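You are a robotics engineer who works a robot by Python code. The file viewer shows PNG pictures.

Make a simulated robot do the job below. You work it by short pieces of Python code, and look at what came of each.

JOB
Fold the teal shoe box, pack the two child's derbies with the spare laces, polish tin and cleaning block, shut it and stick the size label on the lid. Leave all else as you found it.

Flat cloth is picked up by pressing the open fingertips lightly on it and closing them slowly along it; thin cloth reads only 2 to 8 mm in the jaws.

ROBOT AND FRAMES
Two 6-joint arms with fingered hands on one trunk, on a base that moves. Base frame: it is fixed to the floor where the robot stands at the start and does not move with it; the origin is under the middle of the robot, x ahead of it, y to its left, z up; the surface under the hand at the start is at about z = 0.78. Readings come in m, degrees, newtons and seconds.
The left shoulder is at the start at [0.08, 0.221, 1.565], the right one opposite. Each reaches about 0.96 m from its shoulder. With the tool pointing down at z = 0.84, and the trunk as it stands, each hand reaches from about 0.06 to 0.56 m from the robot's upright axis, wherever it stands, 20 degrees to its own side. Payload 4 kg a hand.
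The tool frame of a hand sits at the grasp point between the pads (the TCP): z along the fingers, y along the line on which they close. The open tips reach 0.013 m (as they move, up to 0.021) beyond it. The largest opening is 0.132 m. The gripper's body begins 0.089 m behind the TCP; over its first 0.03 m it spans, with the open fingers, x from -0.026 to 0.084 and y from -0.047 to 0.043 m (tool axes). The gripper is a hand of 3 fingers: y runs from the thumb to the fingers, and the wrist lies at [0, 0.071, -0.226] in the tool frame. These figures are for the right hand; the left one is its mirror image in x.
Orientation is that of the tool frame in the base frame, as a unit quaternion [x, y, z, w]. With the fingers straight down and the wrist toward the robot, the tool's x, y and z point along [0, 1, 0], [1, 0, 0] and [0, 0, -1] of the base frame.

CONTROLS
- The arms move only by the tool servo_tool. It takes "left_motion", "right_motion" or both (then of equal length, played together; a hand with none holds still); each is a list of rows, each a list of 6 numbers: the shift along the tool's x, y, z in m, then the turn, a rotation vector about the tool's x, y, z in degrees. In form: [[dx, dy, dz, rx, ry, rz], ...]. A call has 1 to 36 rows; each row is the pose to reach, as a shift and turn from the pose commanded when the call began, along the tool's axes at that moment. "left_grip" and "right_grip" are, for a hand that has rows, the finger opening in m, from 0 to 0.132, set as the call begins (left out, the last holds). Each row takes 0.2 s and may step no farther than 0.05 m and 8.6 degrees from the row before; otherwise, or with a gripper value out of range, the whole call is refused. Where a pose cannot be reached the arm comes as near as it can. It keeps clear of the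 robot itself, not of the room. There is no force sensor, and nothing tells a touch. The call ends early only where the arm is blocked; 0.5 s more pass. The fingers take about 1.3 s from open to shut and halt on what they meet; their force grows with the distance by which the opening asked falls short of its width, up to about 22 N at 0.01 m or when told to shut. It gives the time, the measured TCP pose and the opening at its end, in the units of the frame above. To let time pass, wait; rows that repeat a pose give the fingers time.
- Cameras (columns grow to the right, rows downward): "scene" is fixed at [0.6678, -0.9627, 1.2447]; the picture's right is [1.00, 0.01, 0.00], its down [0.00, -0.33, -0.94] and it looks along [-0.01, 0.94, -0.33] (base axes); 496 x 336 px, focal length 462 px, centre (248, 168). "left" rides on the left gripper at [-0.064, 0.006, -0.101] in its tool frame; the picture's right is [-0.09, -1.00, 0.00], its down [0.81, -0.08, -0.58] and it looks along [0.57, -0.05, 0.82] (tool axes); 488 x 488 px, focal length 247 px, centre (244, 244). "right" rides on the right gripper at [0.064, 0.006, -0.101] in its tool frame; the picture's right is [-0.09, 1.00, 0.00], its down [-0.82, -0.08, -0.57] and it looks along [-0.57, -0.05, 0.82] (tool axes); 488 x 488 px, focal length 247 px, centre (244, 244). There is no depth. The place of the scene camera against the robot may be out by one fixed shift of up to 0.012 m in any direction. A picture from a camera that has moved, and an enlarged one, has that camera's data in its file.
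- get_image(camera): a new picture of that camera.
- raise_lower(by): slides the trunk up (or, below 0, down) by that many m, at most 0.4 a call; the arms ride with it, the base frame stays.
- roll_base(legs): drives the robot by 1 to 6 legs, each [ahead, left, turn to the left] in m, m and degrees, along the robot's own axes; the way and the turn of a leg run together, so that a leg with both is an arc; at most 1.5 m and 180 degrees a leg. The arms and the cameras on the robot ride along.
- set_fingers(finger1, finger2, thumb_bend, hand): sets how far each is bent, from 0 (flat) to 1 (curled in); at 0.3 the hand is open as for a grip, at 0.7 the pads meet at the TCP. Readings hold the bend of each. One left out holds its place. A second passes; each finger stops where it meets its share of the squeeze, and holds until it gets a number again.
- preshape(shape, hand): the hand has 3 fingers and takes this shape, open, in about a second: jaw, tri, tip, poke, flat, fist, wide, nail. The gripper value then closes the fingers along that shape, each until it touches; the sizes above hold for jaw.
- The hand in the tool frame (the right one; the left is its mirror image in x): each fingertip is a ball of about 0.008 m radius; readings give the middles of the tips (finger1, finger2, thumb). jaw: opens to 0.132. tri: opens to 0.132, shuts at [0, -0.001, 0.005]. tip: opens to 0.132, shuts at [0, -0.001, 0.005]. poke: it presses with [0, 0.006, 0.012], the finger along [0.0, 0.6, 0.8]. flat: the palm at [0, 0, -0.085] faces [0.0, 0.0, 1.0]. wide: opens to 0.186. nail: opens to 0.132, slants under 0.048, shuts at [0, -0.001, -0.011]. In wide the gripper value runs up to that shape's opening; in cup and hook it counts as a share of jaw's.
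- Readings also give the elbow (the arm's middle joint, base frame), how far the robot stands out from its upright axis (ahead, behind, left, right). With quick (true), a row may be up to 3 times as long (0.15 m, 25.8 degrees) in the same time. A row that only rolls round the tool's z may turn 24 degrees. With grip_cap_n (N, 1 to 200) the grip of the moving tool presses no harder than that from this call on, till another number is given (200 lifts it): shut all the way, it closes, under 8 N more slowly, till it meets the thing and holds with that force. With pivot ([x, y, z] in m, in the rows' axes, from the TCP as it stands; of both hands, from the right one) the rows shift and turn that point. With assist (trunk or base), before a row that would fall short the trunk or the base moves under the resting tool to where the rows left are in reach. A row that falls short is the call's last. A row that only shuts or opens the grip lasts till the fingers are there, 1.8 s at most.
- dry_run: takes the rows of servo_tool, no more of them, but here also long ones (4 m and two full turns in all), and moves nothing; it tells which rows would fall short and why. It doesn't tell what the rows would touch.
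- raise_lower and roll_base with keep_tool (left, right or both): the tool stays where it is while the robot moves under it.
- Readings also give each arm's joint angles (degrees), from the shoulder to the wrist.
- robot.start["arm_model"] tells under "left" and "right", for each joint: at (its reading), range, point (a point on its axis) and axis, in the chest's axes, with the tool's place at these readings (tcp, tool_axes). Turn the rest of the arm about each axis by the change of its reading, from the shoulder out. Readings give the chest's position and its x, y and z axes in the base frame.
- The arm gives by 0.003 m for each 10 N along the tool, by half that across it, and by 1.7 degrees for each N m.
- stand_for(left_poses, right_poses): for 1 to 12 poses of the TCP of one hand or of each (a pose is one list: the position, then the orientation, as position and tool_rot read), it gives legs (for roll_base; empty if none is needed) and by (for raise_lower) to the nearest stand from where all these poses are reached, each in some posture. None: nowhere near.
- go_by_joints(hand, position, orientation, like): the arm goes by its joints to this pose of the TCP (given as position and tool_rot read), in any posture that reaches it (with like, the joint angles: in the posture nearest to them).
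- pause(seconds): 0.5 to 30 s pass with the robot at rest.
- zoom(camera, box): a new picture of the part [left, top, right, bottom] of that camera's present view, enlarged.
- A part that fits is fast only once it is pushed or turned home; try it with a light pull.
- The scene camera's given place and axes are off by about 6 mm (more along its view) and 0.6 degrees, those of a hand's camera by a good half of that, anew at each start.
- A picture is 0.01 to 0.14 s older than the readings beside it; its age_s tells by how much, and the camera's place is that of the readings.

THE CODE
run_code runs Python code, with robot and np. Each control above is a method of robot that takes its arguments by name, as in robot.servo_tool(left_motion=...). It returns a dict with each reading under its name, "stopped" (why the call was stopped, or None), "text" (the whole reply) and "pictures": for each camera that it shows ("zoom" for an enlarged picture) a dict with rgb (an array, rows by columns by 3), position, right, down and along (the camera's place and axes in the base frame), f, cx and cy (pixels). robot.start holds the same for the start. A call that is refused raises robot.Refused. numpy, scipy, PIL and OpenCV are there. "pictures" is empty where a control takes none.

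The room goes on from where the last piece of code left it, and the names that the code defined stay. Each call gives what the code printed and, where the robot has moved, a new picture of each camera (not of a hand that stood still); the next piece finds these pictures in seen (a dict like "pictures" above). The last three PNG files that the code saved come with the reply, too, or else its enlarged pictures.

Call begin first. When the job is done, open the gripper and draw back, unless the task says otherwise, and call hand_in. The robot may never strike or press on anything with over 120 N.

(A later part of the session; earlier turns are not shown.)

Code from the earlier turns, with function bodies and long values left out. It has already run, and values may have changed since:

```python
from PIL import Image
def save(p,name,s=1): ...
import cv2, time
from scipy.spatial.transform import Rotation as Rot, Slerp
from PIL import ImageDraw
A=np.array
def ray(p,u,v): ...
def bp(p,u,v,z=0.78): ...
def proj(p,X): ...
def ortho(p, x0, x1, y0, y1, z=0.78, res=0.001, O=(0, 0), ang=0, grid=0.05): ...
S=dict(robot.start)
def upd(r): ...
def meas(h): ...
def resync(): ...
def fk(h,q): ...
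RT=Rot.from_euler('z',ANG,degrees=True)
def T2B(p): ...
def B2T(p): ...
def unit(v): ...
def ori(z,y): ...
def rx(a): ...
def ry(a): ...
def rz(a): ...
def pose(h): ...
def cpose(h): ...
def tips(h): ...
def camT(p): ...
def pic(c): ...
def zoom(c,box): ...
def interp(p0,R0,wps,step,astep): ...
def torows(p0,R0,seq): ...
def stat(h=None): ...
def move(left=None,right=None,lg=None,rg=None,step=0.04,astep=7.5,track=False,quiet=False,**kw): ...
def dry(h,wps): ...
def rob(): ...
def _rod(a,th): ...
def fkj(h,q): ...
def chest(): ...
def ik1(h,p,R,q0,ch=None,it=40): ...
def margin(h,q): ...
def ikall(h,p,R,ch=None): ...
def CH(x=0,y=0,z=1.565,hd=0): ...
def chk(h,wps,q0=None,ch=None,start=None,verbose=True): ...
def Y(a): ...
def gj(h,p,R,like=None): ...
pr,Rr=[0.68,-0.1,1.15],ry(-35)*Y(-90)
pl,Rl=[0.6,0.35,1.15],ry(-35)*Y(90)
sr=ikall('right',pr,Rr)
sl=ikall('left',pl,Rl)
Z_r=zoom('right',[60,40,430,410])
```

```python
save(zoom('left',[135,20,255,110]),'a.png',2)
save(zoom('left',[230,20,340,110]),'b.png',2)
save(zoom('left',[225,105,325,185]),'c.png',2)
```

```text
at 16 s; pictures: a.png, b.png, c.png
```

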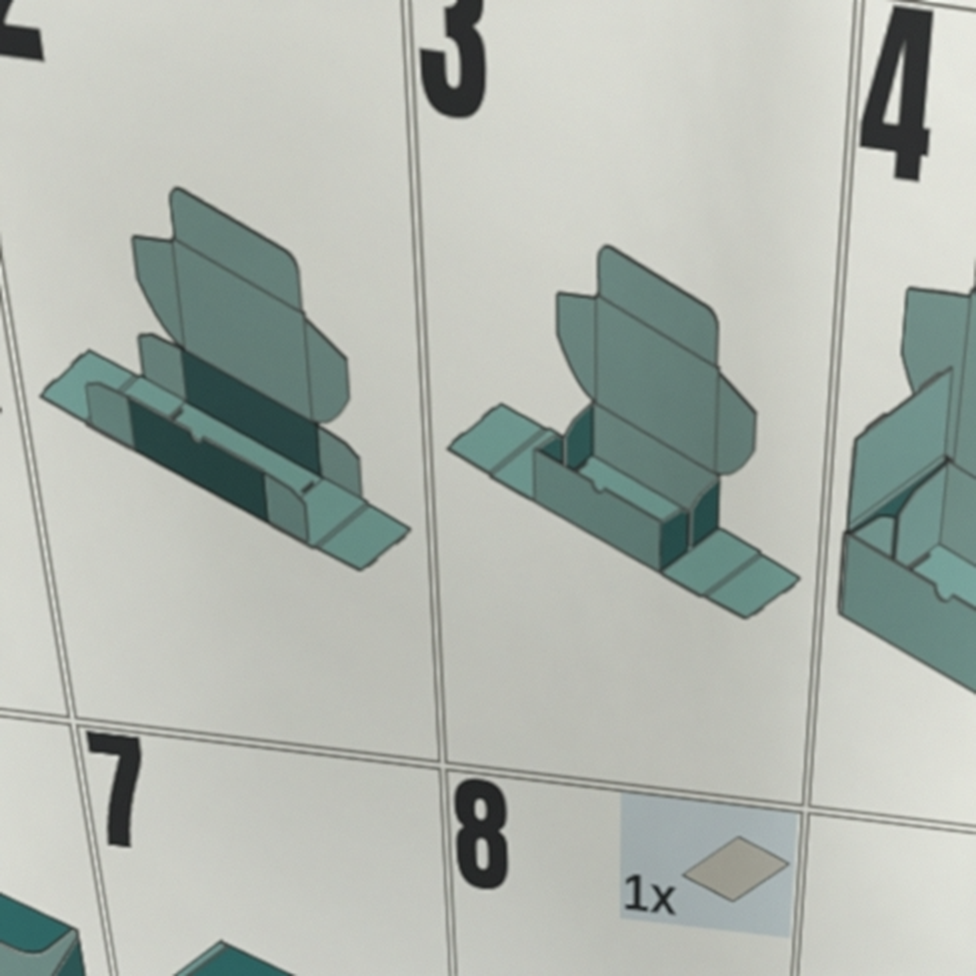

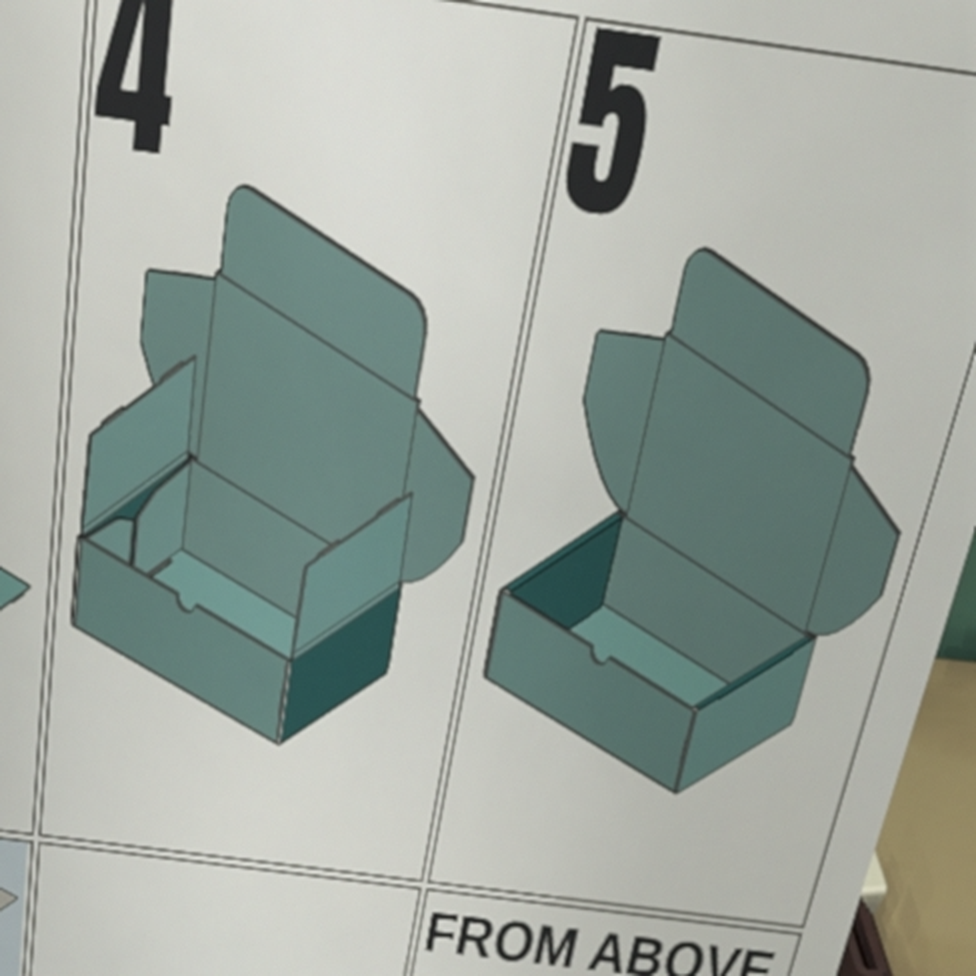

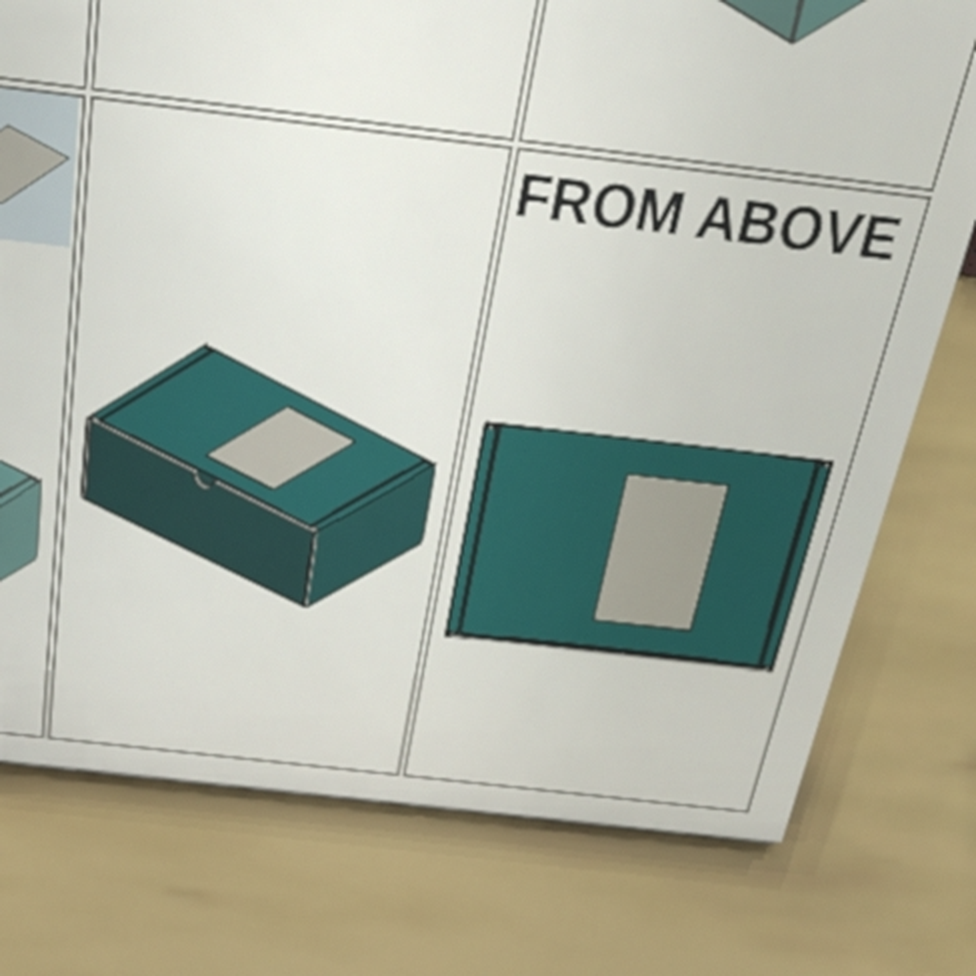

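```python
print(B2T([0.6678,-0.9627,1.2447]))
upd(robot.preshape(shape='nail',hand='right')); print(S['right_fingertips'],S['right_bend'],S['right_width'])
p=[0.5,-0.33,0.87]
s=ikall('right',p,Y(-110)); print(np.round(s))
s=ikall('right',p,Y(145)); print(np.round(s))
```

```text
[ 0.1438 -0.8508  1.2447]
[[0.0123, 0.0739, 0.0051], [-0.0129, 0.0743, 0.0054], [-0.0003, -0.0754, 0.0045]] [0.3, 0.3, 0.24] 0.132
[[  24.   10.    0.   68.   40.  -84.   79.]
 [  24.   10.    0.   68. -140.   84. -101.]]
[[  10.   -0.    0.   81.  -22.  -45. -145.]
 [  10.   -0.    0.   81.  158.   45.   35.]]
at 16 s; pictures: scene, right
```

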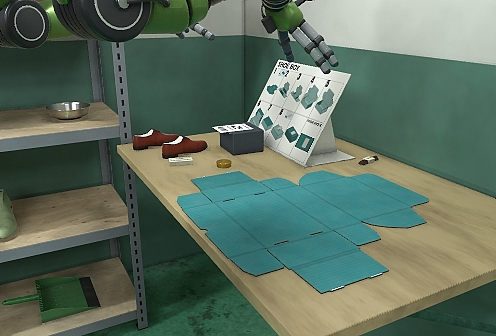

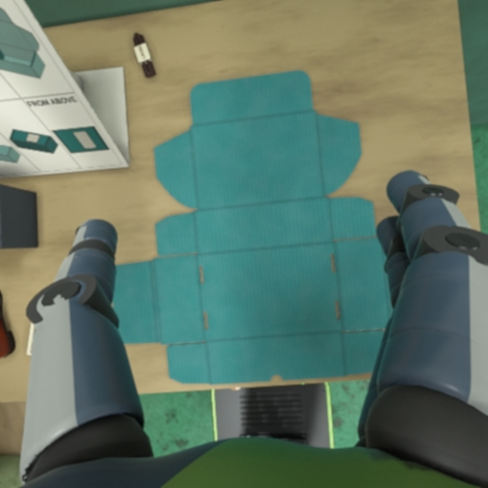

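```python
CS=B2T([0.6678,-0.9627,1.2447])
p=A([0.5,-0.36,1.0]); los=unit(p-CS)
z0=unit(A([0,0,-1.])-los*(-los[2]))
for sg in(1,-1):
  for a in(-60,-30,0,30,60):
    z=Rot.from_rotvec(los*np.radians(a)).apply(z0); R=ori(z,np.cross(z,sg*los))
    s=ikall('right',p,R); print(sg,a,z.round(2),[np.round(q).astype(int).tolist() for q in s])
```

```text
1 -60 [ 0.59 -0.66 -0.46] [[-2, -8, 0, 100, -29, -88, 33], [-2, -8, 0, 100, 151, 88, -147]]
1 -30 [ 0.21 -0.56 -0.8 ] []
1 0 [-0.22 -0.3  -0.93] []
1 30 [-0.59  0.03 -0.8 ] []
1 60 [-0.81  0.36 -0.46] []
-1 -60 [ 0.59 -0.66 -0.46] [[-3, -16, 0, 87, -126, -44, -73], [-3, -16, 0, 87, 54, 44, 107]]
-1 -30 [ 0.21 -0.56 -0.8 ] [[-3, -10, 0, 100, -65, -48, -130], [-2, -10, 0, 100, 115, 48, 50]]
-1 0 [-0.22 -0.3  -0.93] [[4, 5, 0, 94, -37, -74, -154], [4, 5, 0, 94, 143, 74, 26]]
-1 30 [-0.59  0.03 -0.8 ] [[11, 22, 0, 71, -24, -93, -158], [11, 22, 0, 71, 156, 93, 22]]
-1 60 [-0.81  0.36 -0.46] []
at 16 s; pictures: none, as the robot has not moved
```

```python
z=Rot.from_rotvec(los*np.radians(-30)).apply(z0); Rv=ori(z,np.cross(z,-los))
gj('right',p,Rv,[-2,-10,0,100,115,48,50])
def grip(h,w,**kw):
    p0,R0=cpose(h); r=upd(robot.servo_tool(**{h+'_motion':[[0,0,0,0,0,0]],h+'_grip':w},**kw))
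    if r['stopped']: print('STOPPED',r['stopped'])
    return S[h+'_width']
PS=pic('scene')
def szoom(X,half,cam='scene',P=None):
    P=P or (PS if cam=='scene' else pic(cam))
    u,v=proj(P,X); w=(A(X)-P['position'])@P['along']; hp=half*P['f']/w
    H,W=P['rgb'].shape[:2]; hv=hp*H/W
    return zoom(cam,[max(0,u-hp),max(0,v-hv),min(W,u+hp),min(H,v+hv)])
def toolview(P,h,res=0.0003,ys=(-0.12,0.12),zs=(-0.16,0.04),x=0):
    p,R=pose(h); Yy,Zz=np.meshgrid(np.arange(ys[0],ys[1],res),np.arange(zs[0],zs[1],res))
    X=R.apply(np.stack([np.full(Yy.size,x),Yy.ravel(),Zz.ravel()],1))+p
    uv=(proj(P,X).reshape(*Yy.shape,2)-0.5).astype(np.float32)
    im=Image.fromarray(cv2.remap(P['rgb'],uv[...,0],uv[...,1],cv2.INTER_CUBIC)); d=ImageDraw.Draw(im,'RGBA')
    for y in np.arange(ys[0],ys[1],0.02): r=(y-ys[0])/res; d.line([(r,0),(r,im.height)],fill=(255,255,255,70)); d.text((r,2),'%.2f'%y,fill=(255,255,0,255))
    for z in np.arange(zs[0],zs[1],0.02): r=(z-zs[0])/res; d.line([(0,r),(im.width,r)],fill=(255,255,255,70)); d.text((2,r),'%.2f'%z,fill=(255,255,0,255))
    for t in S[h+'_fingertips']:
        a,b=(t[1]-ys[0])/res,(t[2]-zs[0])/res; rr=0.008/res; d.ellipse([a-rr,b-rr,a+rr,b+rr],outline=(255,0,0,255))
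    return im
c=p+Rv.apply([0,0,-0.06])
toolview(szoom(c,0.16),'right').save('a.png')
grip('right',0.045); print(S['right_fingertips'],S['right_bend'])
toolview(szoom(c,0.16),'right').save('b.png')
grip('right',0.0); print(S['right_fingertips'],S['right_bend'])
toolview(szoom(p+Rv.apply([0,0,-0.02]),0.06),'right',0.00015,(-0.06,0.06),(-0.08,0.02)).save('c.png')
```

```text
right p [ 0.5001 -0.3597  0.9999] err mm [0. 0. 0.] deg 0.0 z [ 0.21 -0.56 -0.8 ] y [-0.81  0.36 -0.46] w 0.1312 q [-2.4, -10.5, 0.0, 100.2, 114.7, 48.2, 50.1]
[[0.0117, 0.0301, -0.0113], [-0.0124, 0.0299, -0.011], [0.0001, -0.0311, -0.0124]] [0.6, 0.6, 0.48]
[[0.0116, 0.0029, -0.0123], [-0.012, 0.0028, -0.0116], [0.0003, -0.0018, -0.0146]] [0.77, 0.77, 0.63]
at 24 s; pictures: scene, right, a.png, b.png, c.png
```

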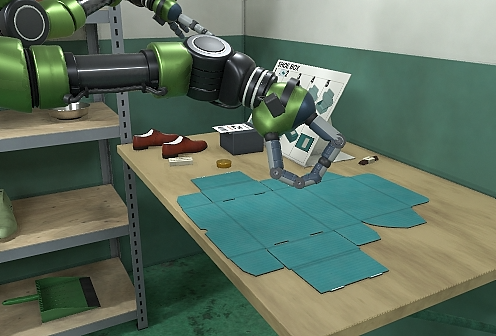

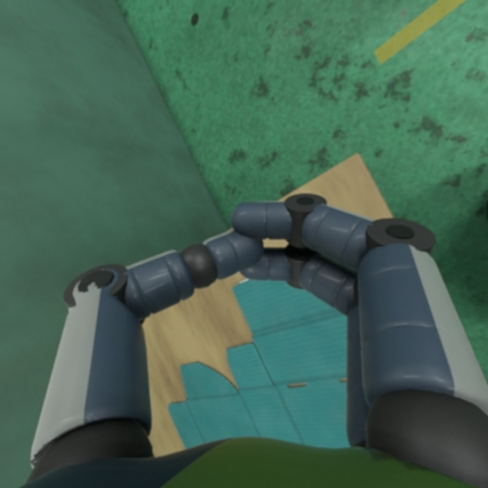

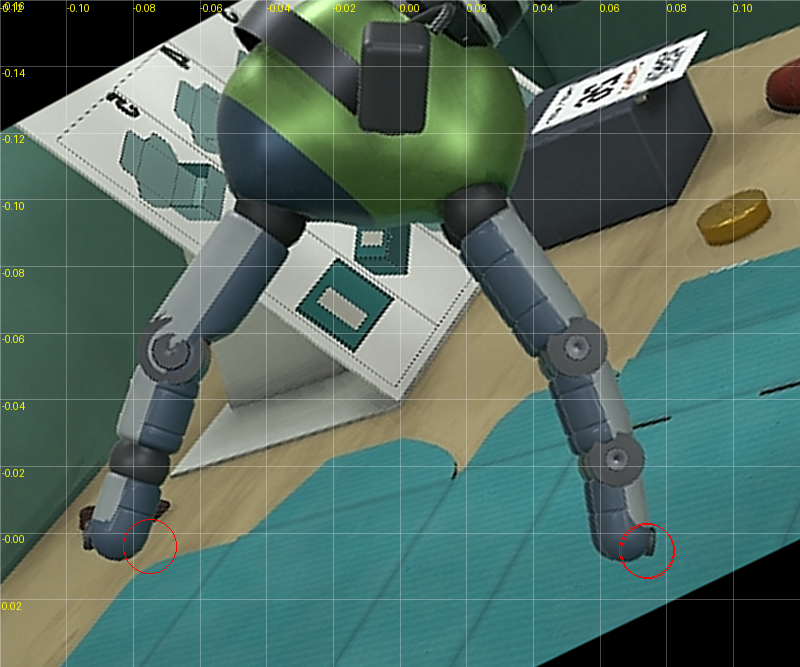

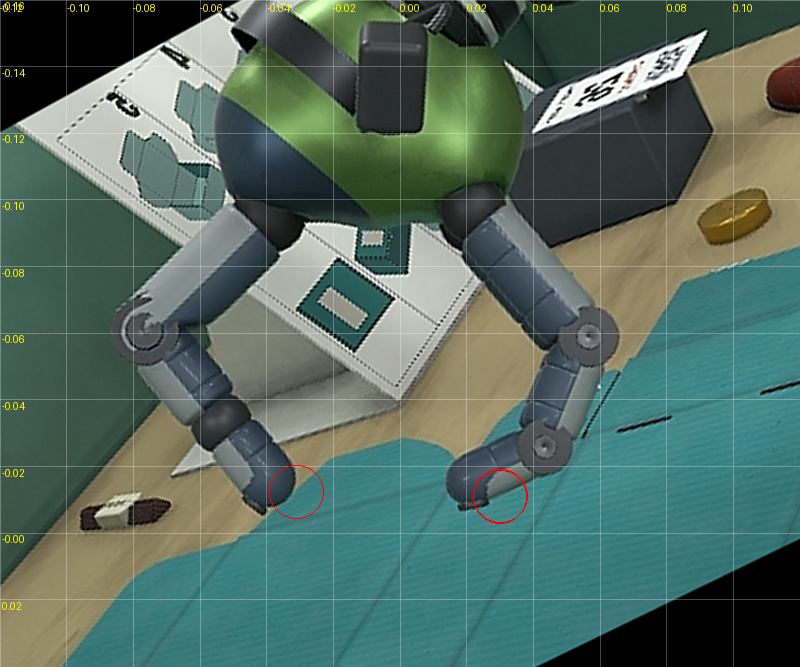

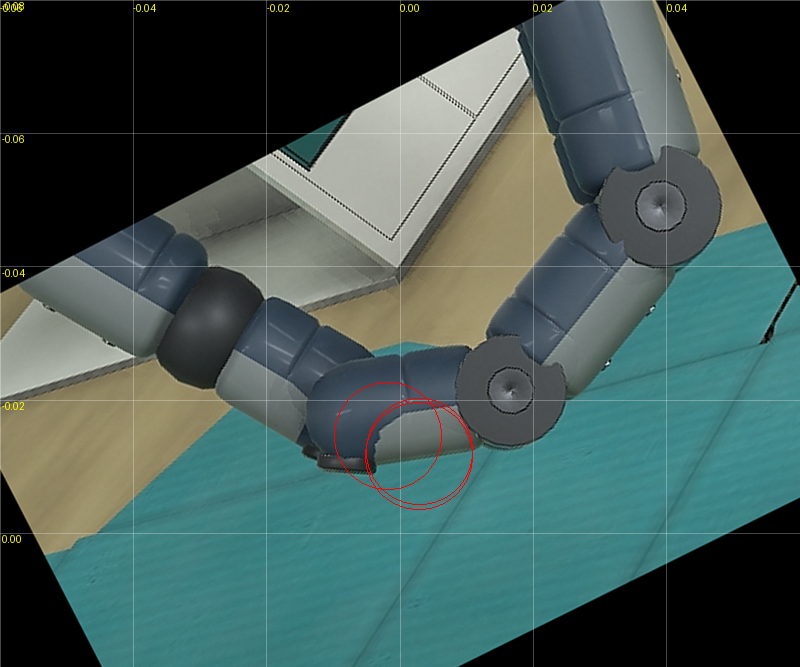

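```python
def fing(h,**kw):
    r=upd(robot.set_fingers(hand=h,**kw)); print(h,kw,S[h+'_fingertips'],S[h+'_bend'],S[h+'_width'])
def shape(h,s):
    r=upd(robot.preshape(shape=s,hand=h)); print(h,s,S[h+'_fingertips'],S[h+'_bend'],S[h+'_width'])
ims=[]
def snap(): ims.append(toolview(szoom(c,0.19),'right',0.0006,(-0.16,0.14),(-0.16,0.04)))
def sheet(ims,n,name):
    w=max(i.width for i in ims);h=max(i.height for i in ims); m=(len(ims)+n-1)//n
    o=Image.new('RGB',(w*n,h*m))
    for k,i in enumerate(ims): o.paste(i,(w*(k%n),h*(k//n)))
    o.save(name)
grip('right',0.045)
fing('right',thumb_bend=0); snap()
fing('right',finger1=0,finger2=0); snap()
fing('right',finger1=0.5,finger2=0.5); snap()
fing('right',finger1=0.7,finger2=0.7); snap()
fing('right',finger1=0.85,finger2=0.85); snap()
fing('right',finger1=1,finger2=1,thumb_bend=0.15); snap()
shape('right','poke'); snap()
shape('right','fist'); snap()
shape('right','jaw'); grip('right',0); print(S['right_fingertips']); snap()
sheet(ims,3,'a.png')
```

```text
right {'thumb_bend': 0} [[0.012, 0.0308, -0.0111], [-0.0116, 0.0304, -0.0115], [-0.0006, -0.0642, 0.0005]] [0.6, 0.6, 0.44] 0.0802
right {'finger1': 0, 'finger2': 0} [[0.0119, 0.0585, -0.0017], [-0.012, 0.0577, -0.0023], [-0.001, -0.1022, -0.0128]] [0.4, 0.4, 0.16] 0.1453
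right {'finger1': 0.5, 'finger2': 0.5} [[0.0124, 0.0414, 0.0055], [-0.0116, 0.0402, 0.0048], [-0.0005, -0.1042, -0.0155]] [0.5, 0.5, 0.16] 0.1321
right {'finger1': 0.7, 'finger2': 0.7} [[0.0113, 0.0089, 0.0053], [-0.0117, 0.0091, 0.0055], [-0.0005, -0.1042, -0.0155]] [0.69, 0.7, 0.16] 0.1001
right {'finger1': 0.85, 'finger2': 0.85} [[0.0123, -0.0128, -0.0144], [-0.0119, -0.0133, -0.0147], [-0.0005, -0.1042, -0.0155]] [0.84, 0.84, 0.16] 0.0759
right {'finger1': 1, 'finger2': 1, 'thumb_bend': 0.15} [[0.0121, -0.0223, -0.0421], [-0.0123, -0.022, -0.042], [-0.0003, -0.09, -0.0041]] [0.99, 0.99, 0.15] 0.0638
right poke [[0.0121, 0.012, -0.021], [-0.0118, 0.0126, -0.0211], [-0.0001, 0.0245, -0.0124]] [0.75, 0.75, 0.72] 0.0
right fist [[0.0115, -0.0342, -0.0761], [-0.012, -0.0351, -0.0758], [0.0002, 0.0034, 0.0056]] [1.0, 1.0, 0.7] 0.0
right jaw [[0.0124, -0.0443, -0.0294], [-0.0126, -0.0449, -0.0304], [0.0009, -0.0301, 0.014]] [0.97, 0.97, 0.31] 0.0
[[0.0122, -0.0272, -0.0164], [-0.0116, -0.0275, -0.0161], [-0.0001, -0.0052, 0.0061]]
at 45 s; pictures: scene, a.png
```

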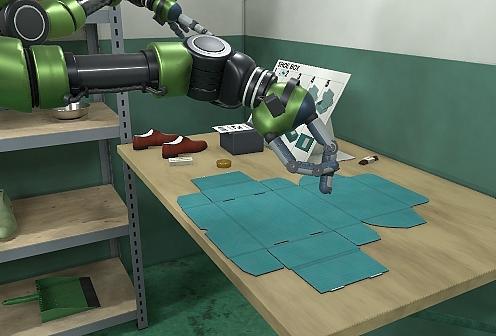

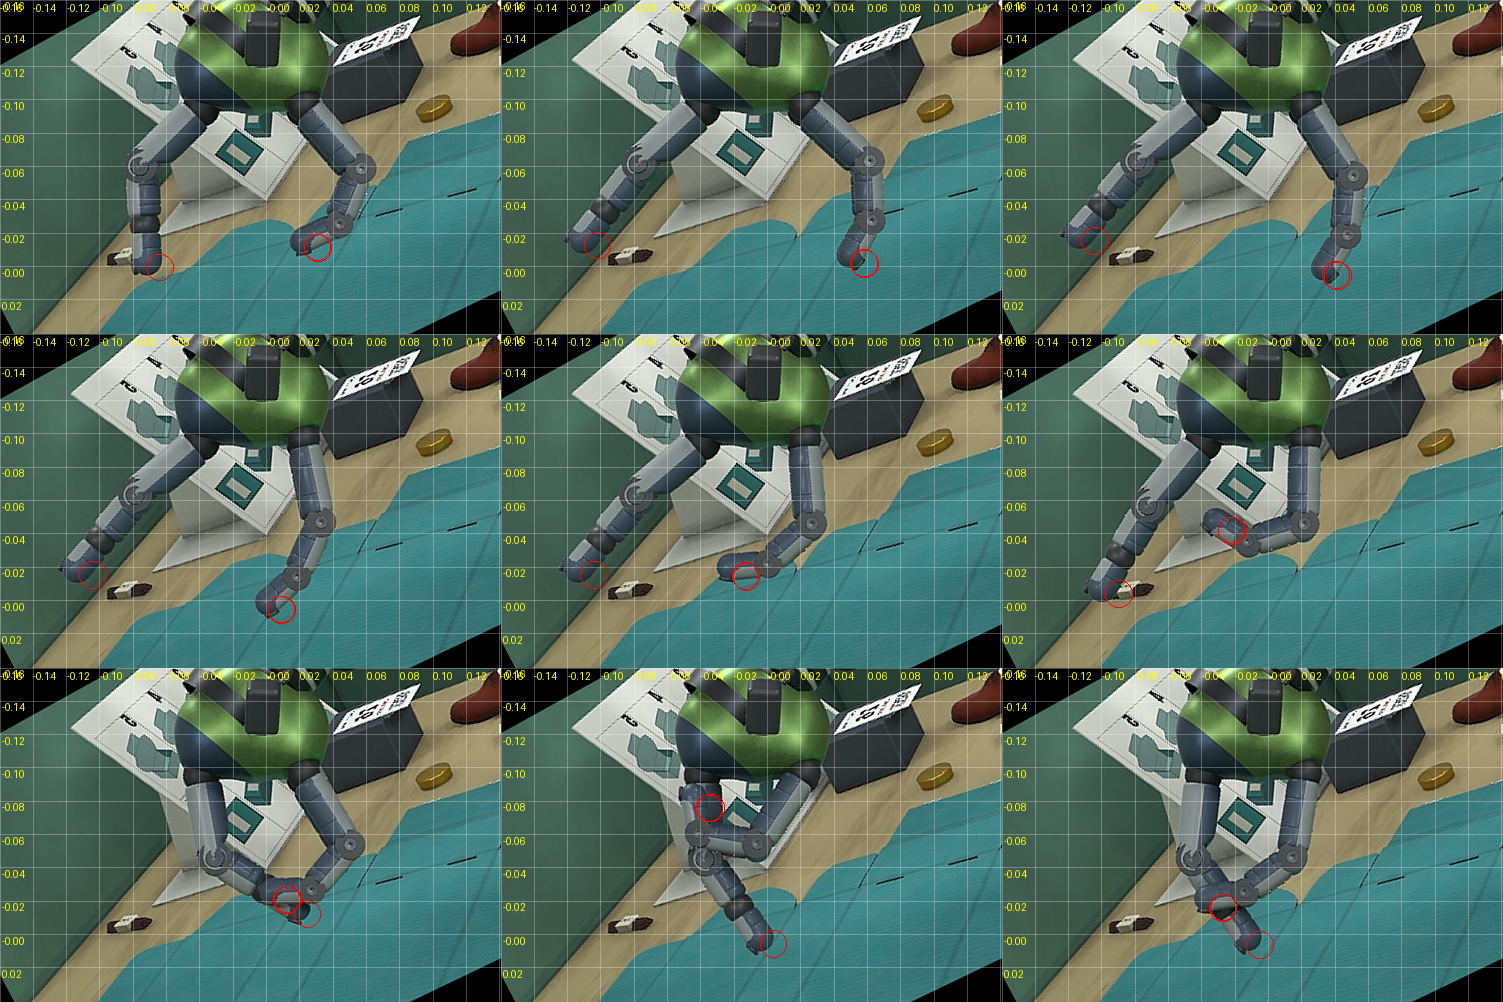

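```python
def wait(s=1.0): upd(robot.pause(seconds=s))
def settle(h,n=8):
    for i in range(n):
        a=A(S[h+'_fingertips']); wait(0.6)
        if np.abs(A(S[h+'_fingertips'])-a).max()<0.0015: break
def hs(h): print(h,S[h+'_fingertips'],S[h+'_bend'],S[h+'_width'])
def fing(h,**kw): upd(robot.set_fingers(hand=h,**kw)); settle(h); hs(h)
def shape(h,s,w=None,**kw):
    upd(robot.preshape(shape=s,hand=h)); settle(h)
    if w is not None: grip(h,w,**kw); settle(h)
    hs(h)
ims=[]
shape('right','jaw'); snap()
grip('right',0); settle('right'); hs('right'); snap()
fing('right',thumb_bend=0); snap()
fing('right',finger1=0,finger2=0); snap()
shape('right','poke'); snap()
shape('right','flat'); snap()
shape('right','nail',0.045); snap()
fing('right',thumb_bend=0); snap()
shape('right','tip',0); snap()
sheet(ims,3,'a.png')
```

```text
right [[0.0125, 0.0738, 0.0051], [-0.0118, 0.0743, 0.0054], [-0.0005, -0.0751, 0.0039]] [0.3, 0.3, 0.29] 0.1318
right [[0.0122, 0.0008, 0.0025], [-0.0118, 0.0012, 0.0037], [0.0003, -0.0019, 0.0013]] [0.73, 0.73, 0.74] 0.0
right [[0.0118, -0.0133, -0.0036], [-0.0121, -0.0136, -0.0042], [-0.0003, -0.1041, -0.0156]] [0.8, 0.8, 0.05] 0.0769
right [[0.0119, 0.1032, -0.0132], [-0.012, 0.1043, -0.0129], [-0.0003, -0.1041, -0.0156]] [0.0, 0.0, 0.05] 0.1922
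right [[0.0123, 0.0153, -0.0237], [-0.0118, 0.0142, -0.023], [0.0004, 0.027, -0.0148]] [0.75, 0.75, 0.78] 0.0001
right [[0.0126, 0.0135, 0.0153], [-0.0114, 0.0112, 0.0145], [0.0001, 0.02, 0.0029]] [0.61, 0.63, 0.0] 0.0
right [[0.0119, 0.0301, -0.011], [-0.0114, 0.0298, -0.0107], [-0.0005, -0.0307, -0.0121]] [0.6, 0.6, 0.48] 0.0442
right [[0.0119, 0.0301, -0.011], [-0.0114, 0.0298, -0.0107], [0.0003, -0.1042, -0.0146]] [0.6, 0.6, 0.12] 0.1192
right [[0.0125, 0.0031, 0.0021], [-0.0124, 0.0022, 0.0041], [-0.0002, -0.0016, 0.0014]] [0.72, 0.73, 0.72] 0.0
at 84 s; pictures: scene, a.png
```

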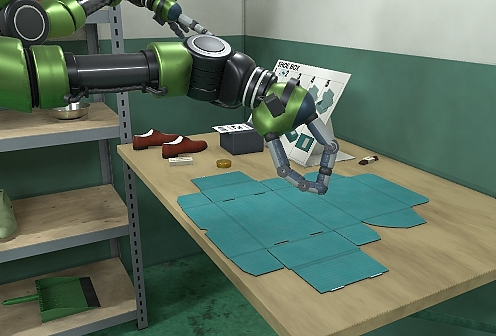

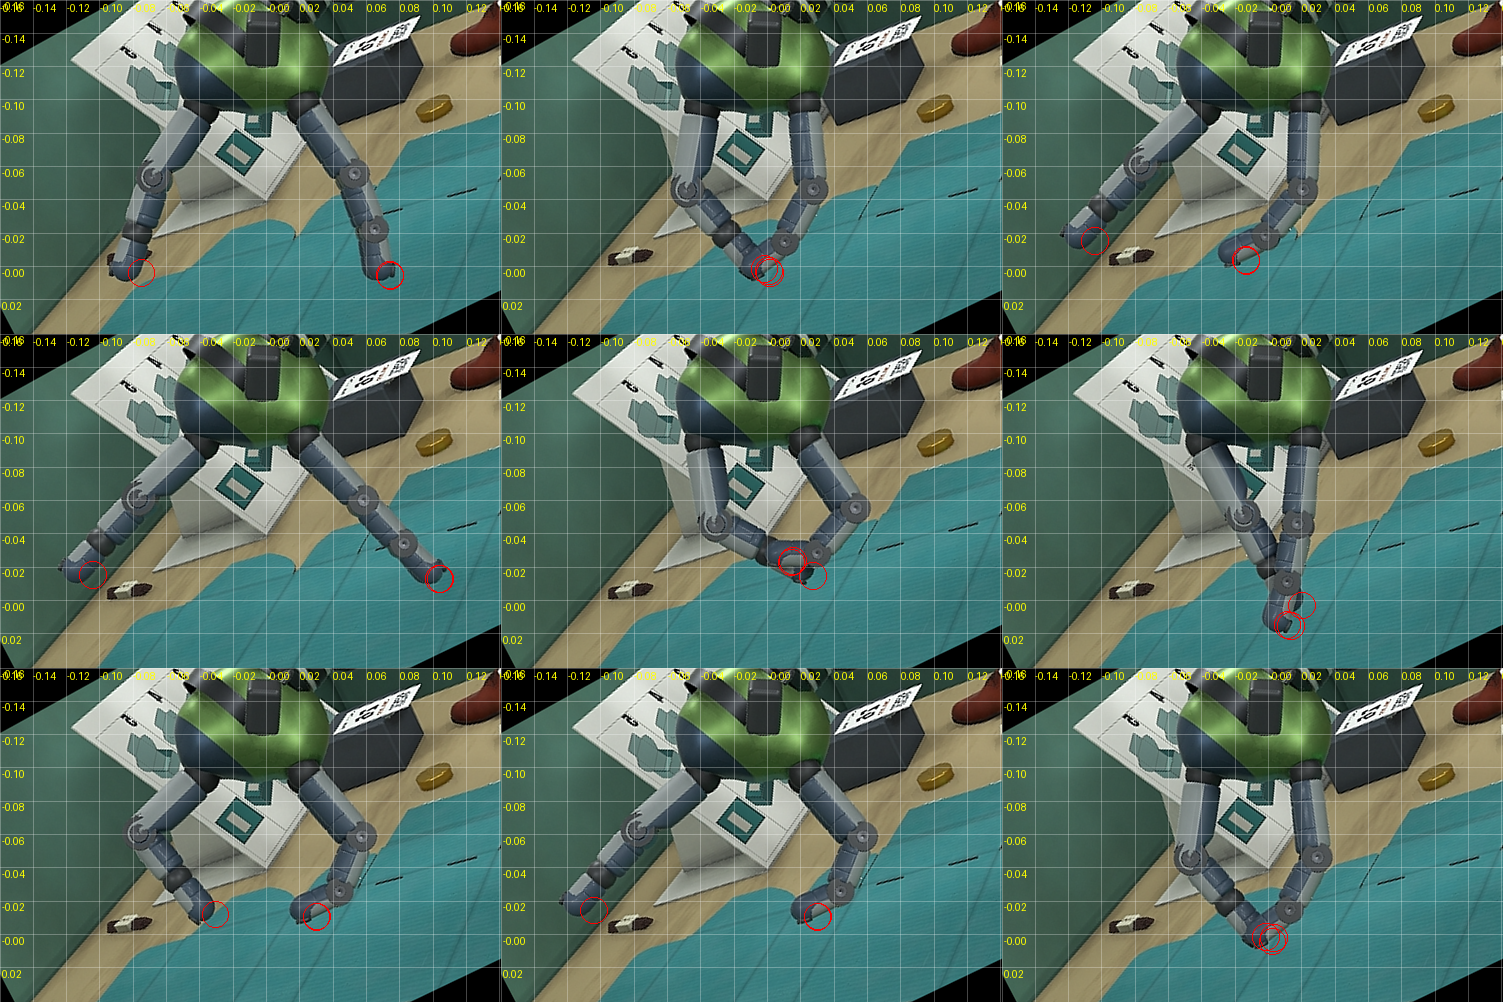

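```python
shape('right','jaw'); shape('right','flat')
s=ikall('right',[0.52,-0.36,0.86],Y(130)); print(np.round(s))
w=[([0.52,-0.36,0.95],Y(130)),([0.52,-0.36,0.82],Y(130))]
if chk('right',w)[0]:
    move(right=w)
    for z in np.arange(0.812,0.794,-0.0015):
        move(right=([0.52,-0.36,z],Y(130)),track=True,quiet=True)
        p_,R_=pose('right'); t=tips('right')
        print('%.4f'%z,np.round((p_-cpose('right')[0])*1000,1),'tip z',t[:,2],A(S['right_fingertips'])[:2,1:].ravel())
        if p_[2]-z>0.002 or S['right_fingertips'][0][2]<0.012: break
    move(right=([0.52,-0.36,0.85],Y(130)),track=True)
```

```text
right [[0.0124, 0.0754, 0.005], [-0.0127, 0.0732, 0.0063], [-0.0003, -0.0753, 0.0038]] [0.3, 0.3, 0.3] 0.1318
right [[0.0124, 0.0249, 0.0159], [-0.0117, 0.0233, 0.0161], [-0.0005, 0.0216, 0.0025]] [0.55, 0.56, 0.0] 0.0001
[[  12.    6.    0.   71.  -32.  -49. -127.]
 [  12.    6.    0.   71.  148.   49.   53.]]
right ok margin 10 [ 12.   9.   0.  60. 144.  42.  59.]
right p [ 0.5201 -0.3611  0.8217] err mm [ 0.1 -1.1  1.7] deg 0.5 z [-0.  0. -1.] y [-0.65  0.76  0.  ] w 0.0001 q [12.1, 8.2, 0.0, 62.1, 144.7, 42.3, 57.7]
0.8120 [-1.2 -1.1  0.5] tip z [0.7967 0.7965 0.8101] [0.0249 0.0159 0.0233 0.0161]
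0.8105 [-0.  -2.3  0.6] tip z [0.7952 0.795  0.8086] [0.0249 0.0159 0.0233 0.0161]
0.8090 [-0.3 -0.6  1.8] tip z [0.7949 0.7947 0.8083] [0.0249 0.0159 0.0233 0.0161]
0.8075 [-2.2 -1.6  1.2] tip z [0.7929 0.7927 0.8063] [0.0249 0.0159 0.0233 0.0161]
0.8060 [-1.4  0.1  0.3] tip z [0.7904 0.7902 0.8038] [0.0249 0.0159 0.0233 0.0161]
0.8045 [-1.1 -0.6  1.1] tip z [0.7897 0.7895 0.8031] [0.0249 0.0159 0.0233 0.0161]
0.8030 [-0.5 -0.8  2.1] tip z [0.7892 0.789  0.8026] [0.0249 0.0159 0.0233 0.0161]
right p [ 0.5182 -0.3613  0.8512] err mm [-1.8 -1.3  1.2] deg 0.5 z [-0. -0. -1.] y [-0.65  0.76  0.  ] w 0.0001 q [12.1, 5.8, 0.0, 70.5, 148.1, 47.2, 53.0]
at 95 s; pictures: scene, right
```

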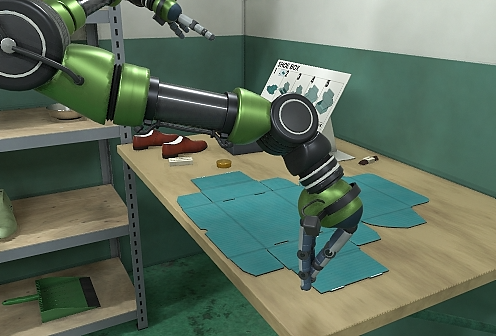

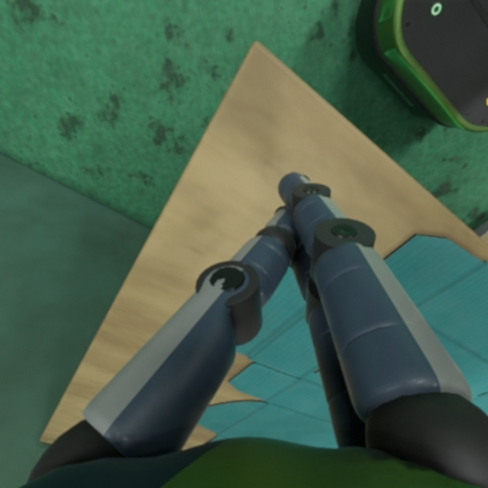

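```python
move(right=([0.52,-0.36,0.81],Y(130)),track=True,quiet=True)
for z in np.arange(0.805,0.792,-0.0015):
    move(right=([0.52,-0.36,z],Y(130)),track=True,quiet=True)
    p_,R_=pose('right'); t=tips('right')
    print('%.4f'%z,np.round((p_-cpose('right')[0])*1000,1),'tip z',t[:,2],A(S['right_fingertips'])[:2,1:].ravel())
    if p_[2]-z>0.004 or S['right_fingertips'][0][2]<0.012: break
move(right=([0.52,-0.36,0.85],Y(130)),track=True); hs('right')
```

```text
0.8050 [-0.9  0.3  2. ] tip z [0.7912 0.791  0.8046] [0.0249 0.0159 0.0233 0.0161]
0.8035 [-1.1 -1.5  1. ] tip z [0.7887 0.7885 0.8021] [0.0249 0.0159 0.0233 0.0161]
0.8020 [-1.2 -1.5  2.4] tip z [0.7886 0.7884 0.802 ] [0.0249 0.0159 0.0233 0.0161]
0.8005 [-1.1 -1.6  3.8] tip z [0.7886 0.7883 0.8019] [0.0249 0.0159 0.0233 0.0161]
0.7990 [-1.  -1.8  5.1] tip z [0.7884 0.7881 0.8017] [0.0249 0.0159 0.0233 0.0161]
right p [ 0.5182 -0.3607  0.8487] err mm [-1.8 -0.7 -1.3] deg 0.5 z [-0. -0. -1.] y [-0.65  0.76  0.  ] w 0.0001 q [12.0, 5.9, 0.0, 70.1, 147.9, 47.0, 53.3]
right [[0.0124, 0.0249, 0.0159], [-0.0117, 0.0233, 0.0161], [-0.0005, 0.0216, 0.0025]] [0.55, 0.56, 0.0] 0.0001
at 99 s; pictures: scene
```

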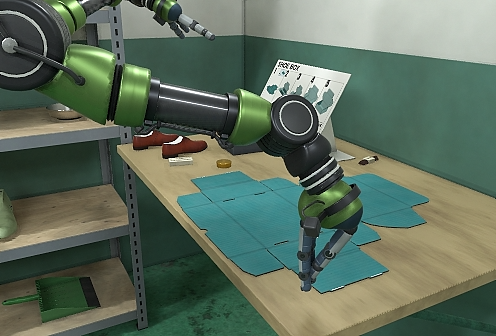

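```python
move(right=([0.55,-0.3,0.98],Y(130)))
shape('right','wide')
VIEWS=[]
def view(h):
    wait(0.5); P=pic(h); VIEWS.append((h,P,pose(h)))
def goto(h,p,R,via=None):
    w=(via or [])+[(A(p,float),R)]
    if chk(h,w,verbose=False)[0]: return move(**{h:w})
    s=ikall(h,p,R)
    if not s: print('no IK',h,p); return False
    q=max(s,key=lambda q:min(margin(h,q),25)-0.02*np.abs(q-A(S[h+'_joint angles'])).max())
    gj(h,p,R,q); return True
for p_,R_ in [([0.58,-0.2,0.98],Y(140)),([0.52,-0.05,0.98],ry(-10)*Y(100)),([0.6,-0.12,1.0],ry(-15)*Y(-160)),([0.74,-0.08,0.98],ry(-15)*Y(-110)),([0.74,-0.02,1.0],ry(-35)*Y(-90)),([0.7,0.03,0.93],ry(-35)*Y(-80))]:
    if goto('right',p_,R_): view('right')
goto('right',[0.6,-0.4,1.1],ry(-35)*Y(-90))
sheet([ortho(v[1],0.42,1.06,-0.34,0.32,z=0.783,res=0.0014,grid=0.1) for v in VIEWS],3,'a.png')
```

```text
right p [ 0.5503 -0.2998  0.9808] err mm [0.3 0.2 0.8] deg 0.3 z [ 0. -0. -1.] y [-0.64  0.77 -0.  ] w 0.0001 q [2.9, 6.0, 0.0, 92.1, 150.1, 70.8, 49.9]
right [[0.0118, 0.1018, -0.0127], [-0.0122, 0.1023, -0.013], [0.0003, -0.1029, -0.0131]] [0.02, 0.02, 0.16] 0.1858
right p [ 0.5775 -0.1985  0.9817] err mm [-2.5  1.5  1.7] deg 0.5 z [ 0.  0. -1.] y [-0.76  0.65  0.  ] w 0.1858 q [-9.0, 9.6, 0.0, 87.9, 149.4, 71.1, 52.2]
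right p [ 0.5248 -0.0501  0.9807] err mm [ 4.8 -0.1  0.7] deg 0.2 z [ 0.17 -0.   -0.98] y [-0.17  0.98 -0.03] w 0.1858 q [-32.0, 11.6, 0.0, 84.1, 137.0, 101.3, 108.4]
right p [ 0.5994 -0.1205  0.9989] err mm [0. 0. 0.] deg 0.0 z [ 0.26  0.   -0.97] y [-0.91 -0.34 -0.25] w 0.1858 q [-11.2, 2.7, 0.0, 95.1, 5.7, -43.6, 166.9]
right p [ 0.7398 -0.0801  0.9816] err mm [-0.2 -0.1  1.6] deg 0.5 z [ 0.26 -0.01 -0.97] y [-0.33 -0.94 -0.08] w 0.1858 q [-7.8, 34.8, 0.0, 47.4, 41.5, -55.2, 95.8]
right p [ 0.7386 -0.0201  1.0002] err mm [-1.4 -0.1  0.2] deg 0.2 z [ 0.57  0.   -0.82] y [ 0. -1. -0.] w 0.1858 q [-14.1, 26.7, 0.0, 59.4, 41.8, -51.6, 74.2]
right p [0.7019 0.0307 0.9288] err mm [ 1.9  0.7 -1.2] deg 0.5 z [ 0.58  0.   -0.82] y [ 0.14 -0.99  0.1 ] w 0.1858 q [-20.3, 28.1, 0.0, 45.7, 43.4, -44.1, 63.1]
right p [ 0.6001 -0.3977  1.1021] err mm [0.1 2.3 2.1] deg 0.2 z [ 0.57  0.   -0.82] y [ 0. -1.  0.] w 0.1858 q [32.2, 13.5, 0.0, 96.1, 52.5, -101.0, 58.8]
at 120 s; pictures: scene, right, a.png
```

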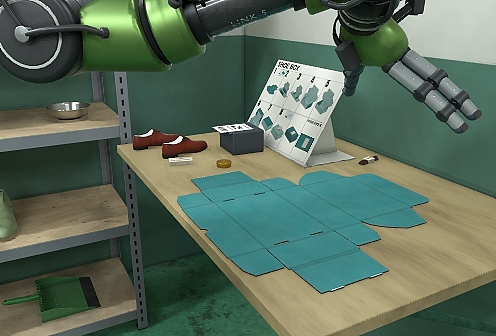

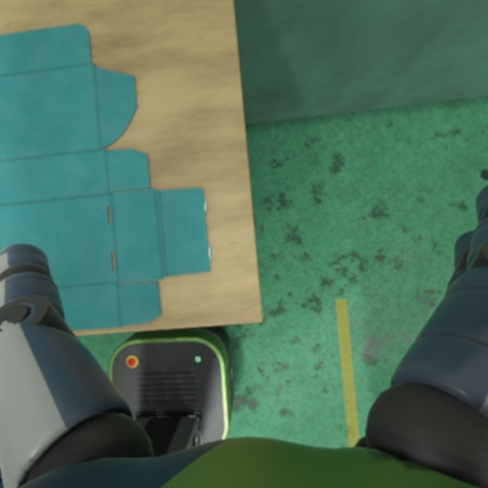

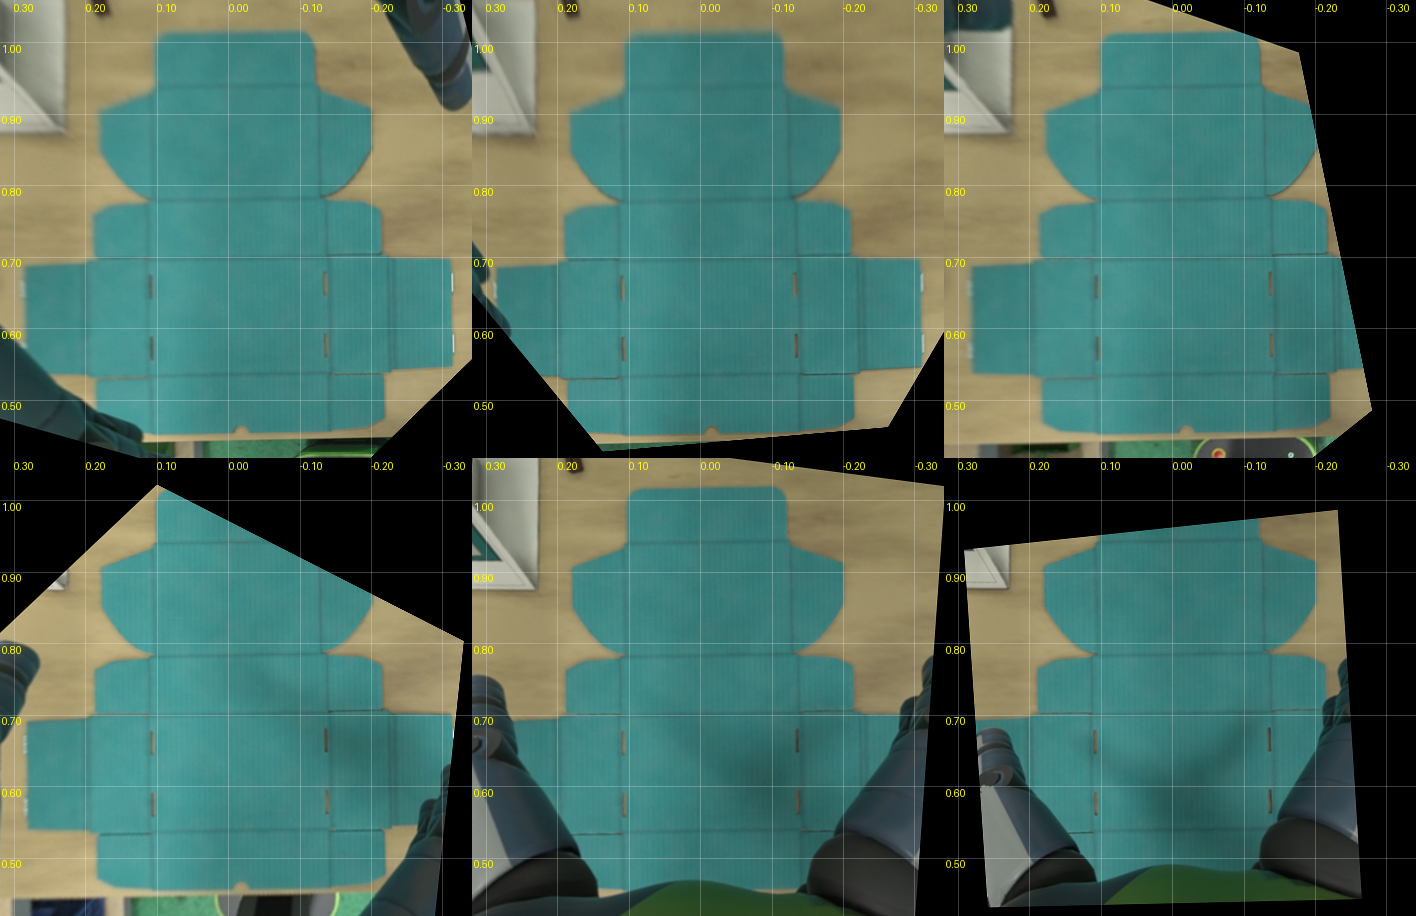

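```python
for p_,R_ in [([0.68,0.1,1.1],ry(-35)*Y(90)),([0.7,-0.03,0.93],ry(-35)*Y(80)),([0.74,0.02,1.0],ry(-35)*Y(90)),([0.72,0.06,0.98],ry(-15)*Y(110)),([0.6,0.12,1.0],ry(-15)*Y(160)),([0.58,0.18,0.98],Y(-140)),([0.52,0.05,0.98],ry(-10)*Y(-100))]:
    if goto('left',p_,R_): view('left')
sheet([ortho(v[1],0.42,1.06,-0.34,0.32,z=0.783,res=0.0014,grid=0.1) for v in VIEWS if v[0]=='left'],4,'a.png')
```

```text
left p [0.6818 0.1015 1.0973] err mm [ 1.8  1.5 -2.7] deg 0.2 z [ 0.57  0.   -0.82] y [-0.  1. -0.] w 0.1855 q [-5.6, 14.3, 0.0, 94.2, 38.0, -73.5, 84.0]
left p [ 0.6971 -0.0301  0.9313] err mm [-2.9 -0.1  1.3] deg 0.6 z [ 0.58  0.   -0.82] y [0.14 0.98 0.11] w 0.1855 q [-19.9, 26.3, 0.0, 49.4, 41.1, -45.5, 65.7]
left p [0.74   0.0224 0.998 ] err mm [ 0.   2.4 -2. ] deg 0.4 z [ 0.57 -0.   -0.82] y [ 0.    1.   -0.01] w 0.1855 q [-13.1, 26.0, 0.0, 60.3, 41.9, -51.8, 74.4]
left p [0.7192 0.0582 0.9818] err mm [-0.8 -1.8  1.8] deg 0.2 z [ 0.26 -0.   -0.97] y [-0.33  0.94 -0.09] w 0.1855 q [-9.4, 29.6, 0.0, 56.1, 39.4, -55.7, 100.8]
left p [0.6005 0.1215 0.9999] err mm [ 0.5  1.5 -0.1] deg 0.1 z [ 0.26  0.   -0.97] y [-0.91  0.34 -0.24] w 0.1855 q [-10.6, 2.4, 0.0, 95.5, 5.4, -43.6, 167.2]
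left p [0.5797 0.1798 0.9804] err mm [0. 0. 0.] deg 0.0 z [-0.  0. -1.] y [-0.76 -0.65  0.  ] w 0.1855 q [-10.7, 10.0, 0.0, 87.2, -31.9, -72.3, -125.5]
left p [0.5194 0.0516 0.9807] err mm [-0.6  1.6  0.7] deg 0.4 z [ 0.18  0.   -0.98] y [-0.17 -0.98 -0.04] w 0.1855 q [-31.9, 10.4, 0.0, 85.8, -43.0, -102.0, -71.1]
at 140 s; pictures: scene, left, a.png
```

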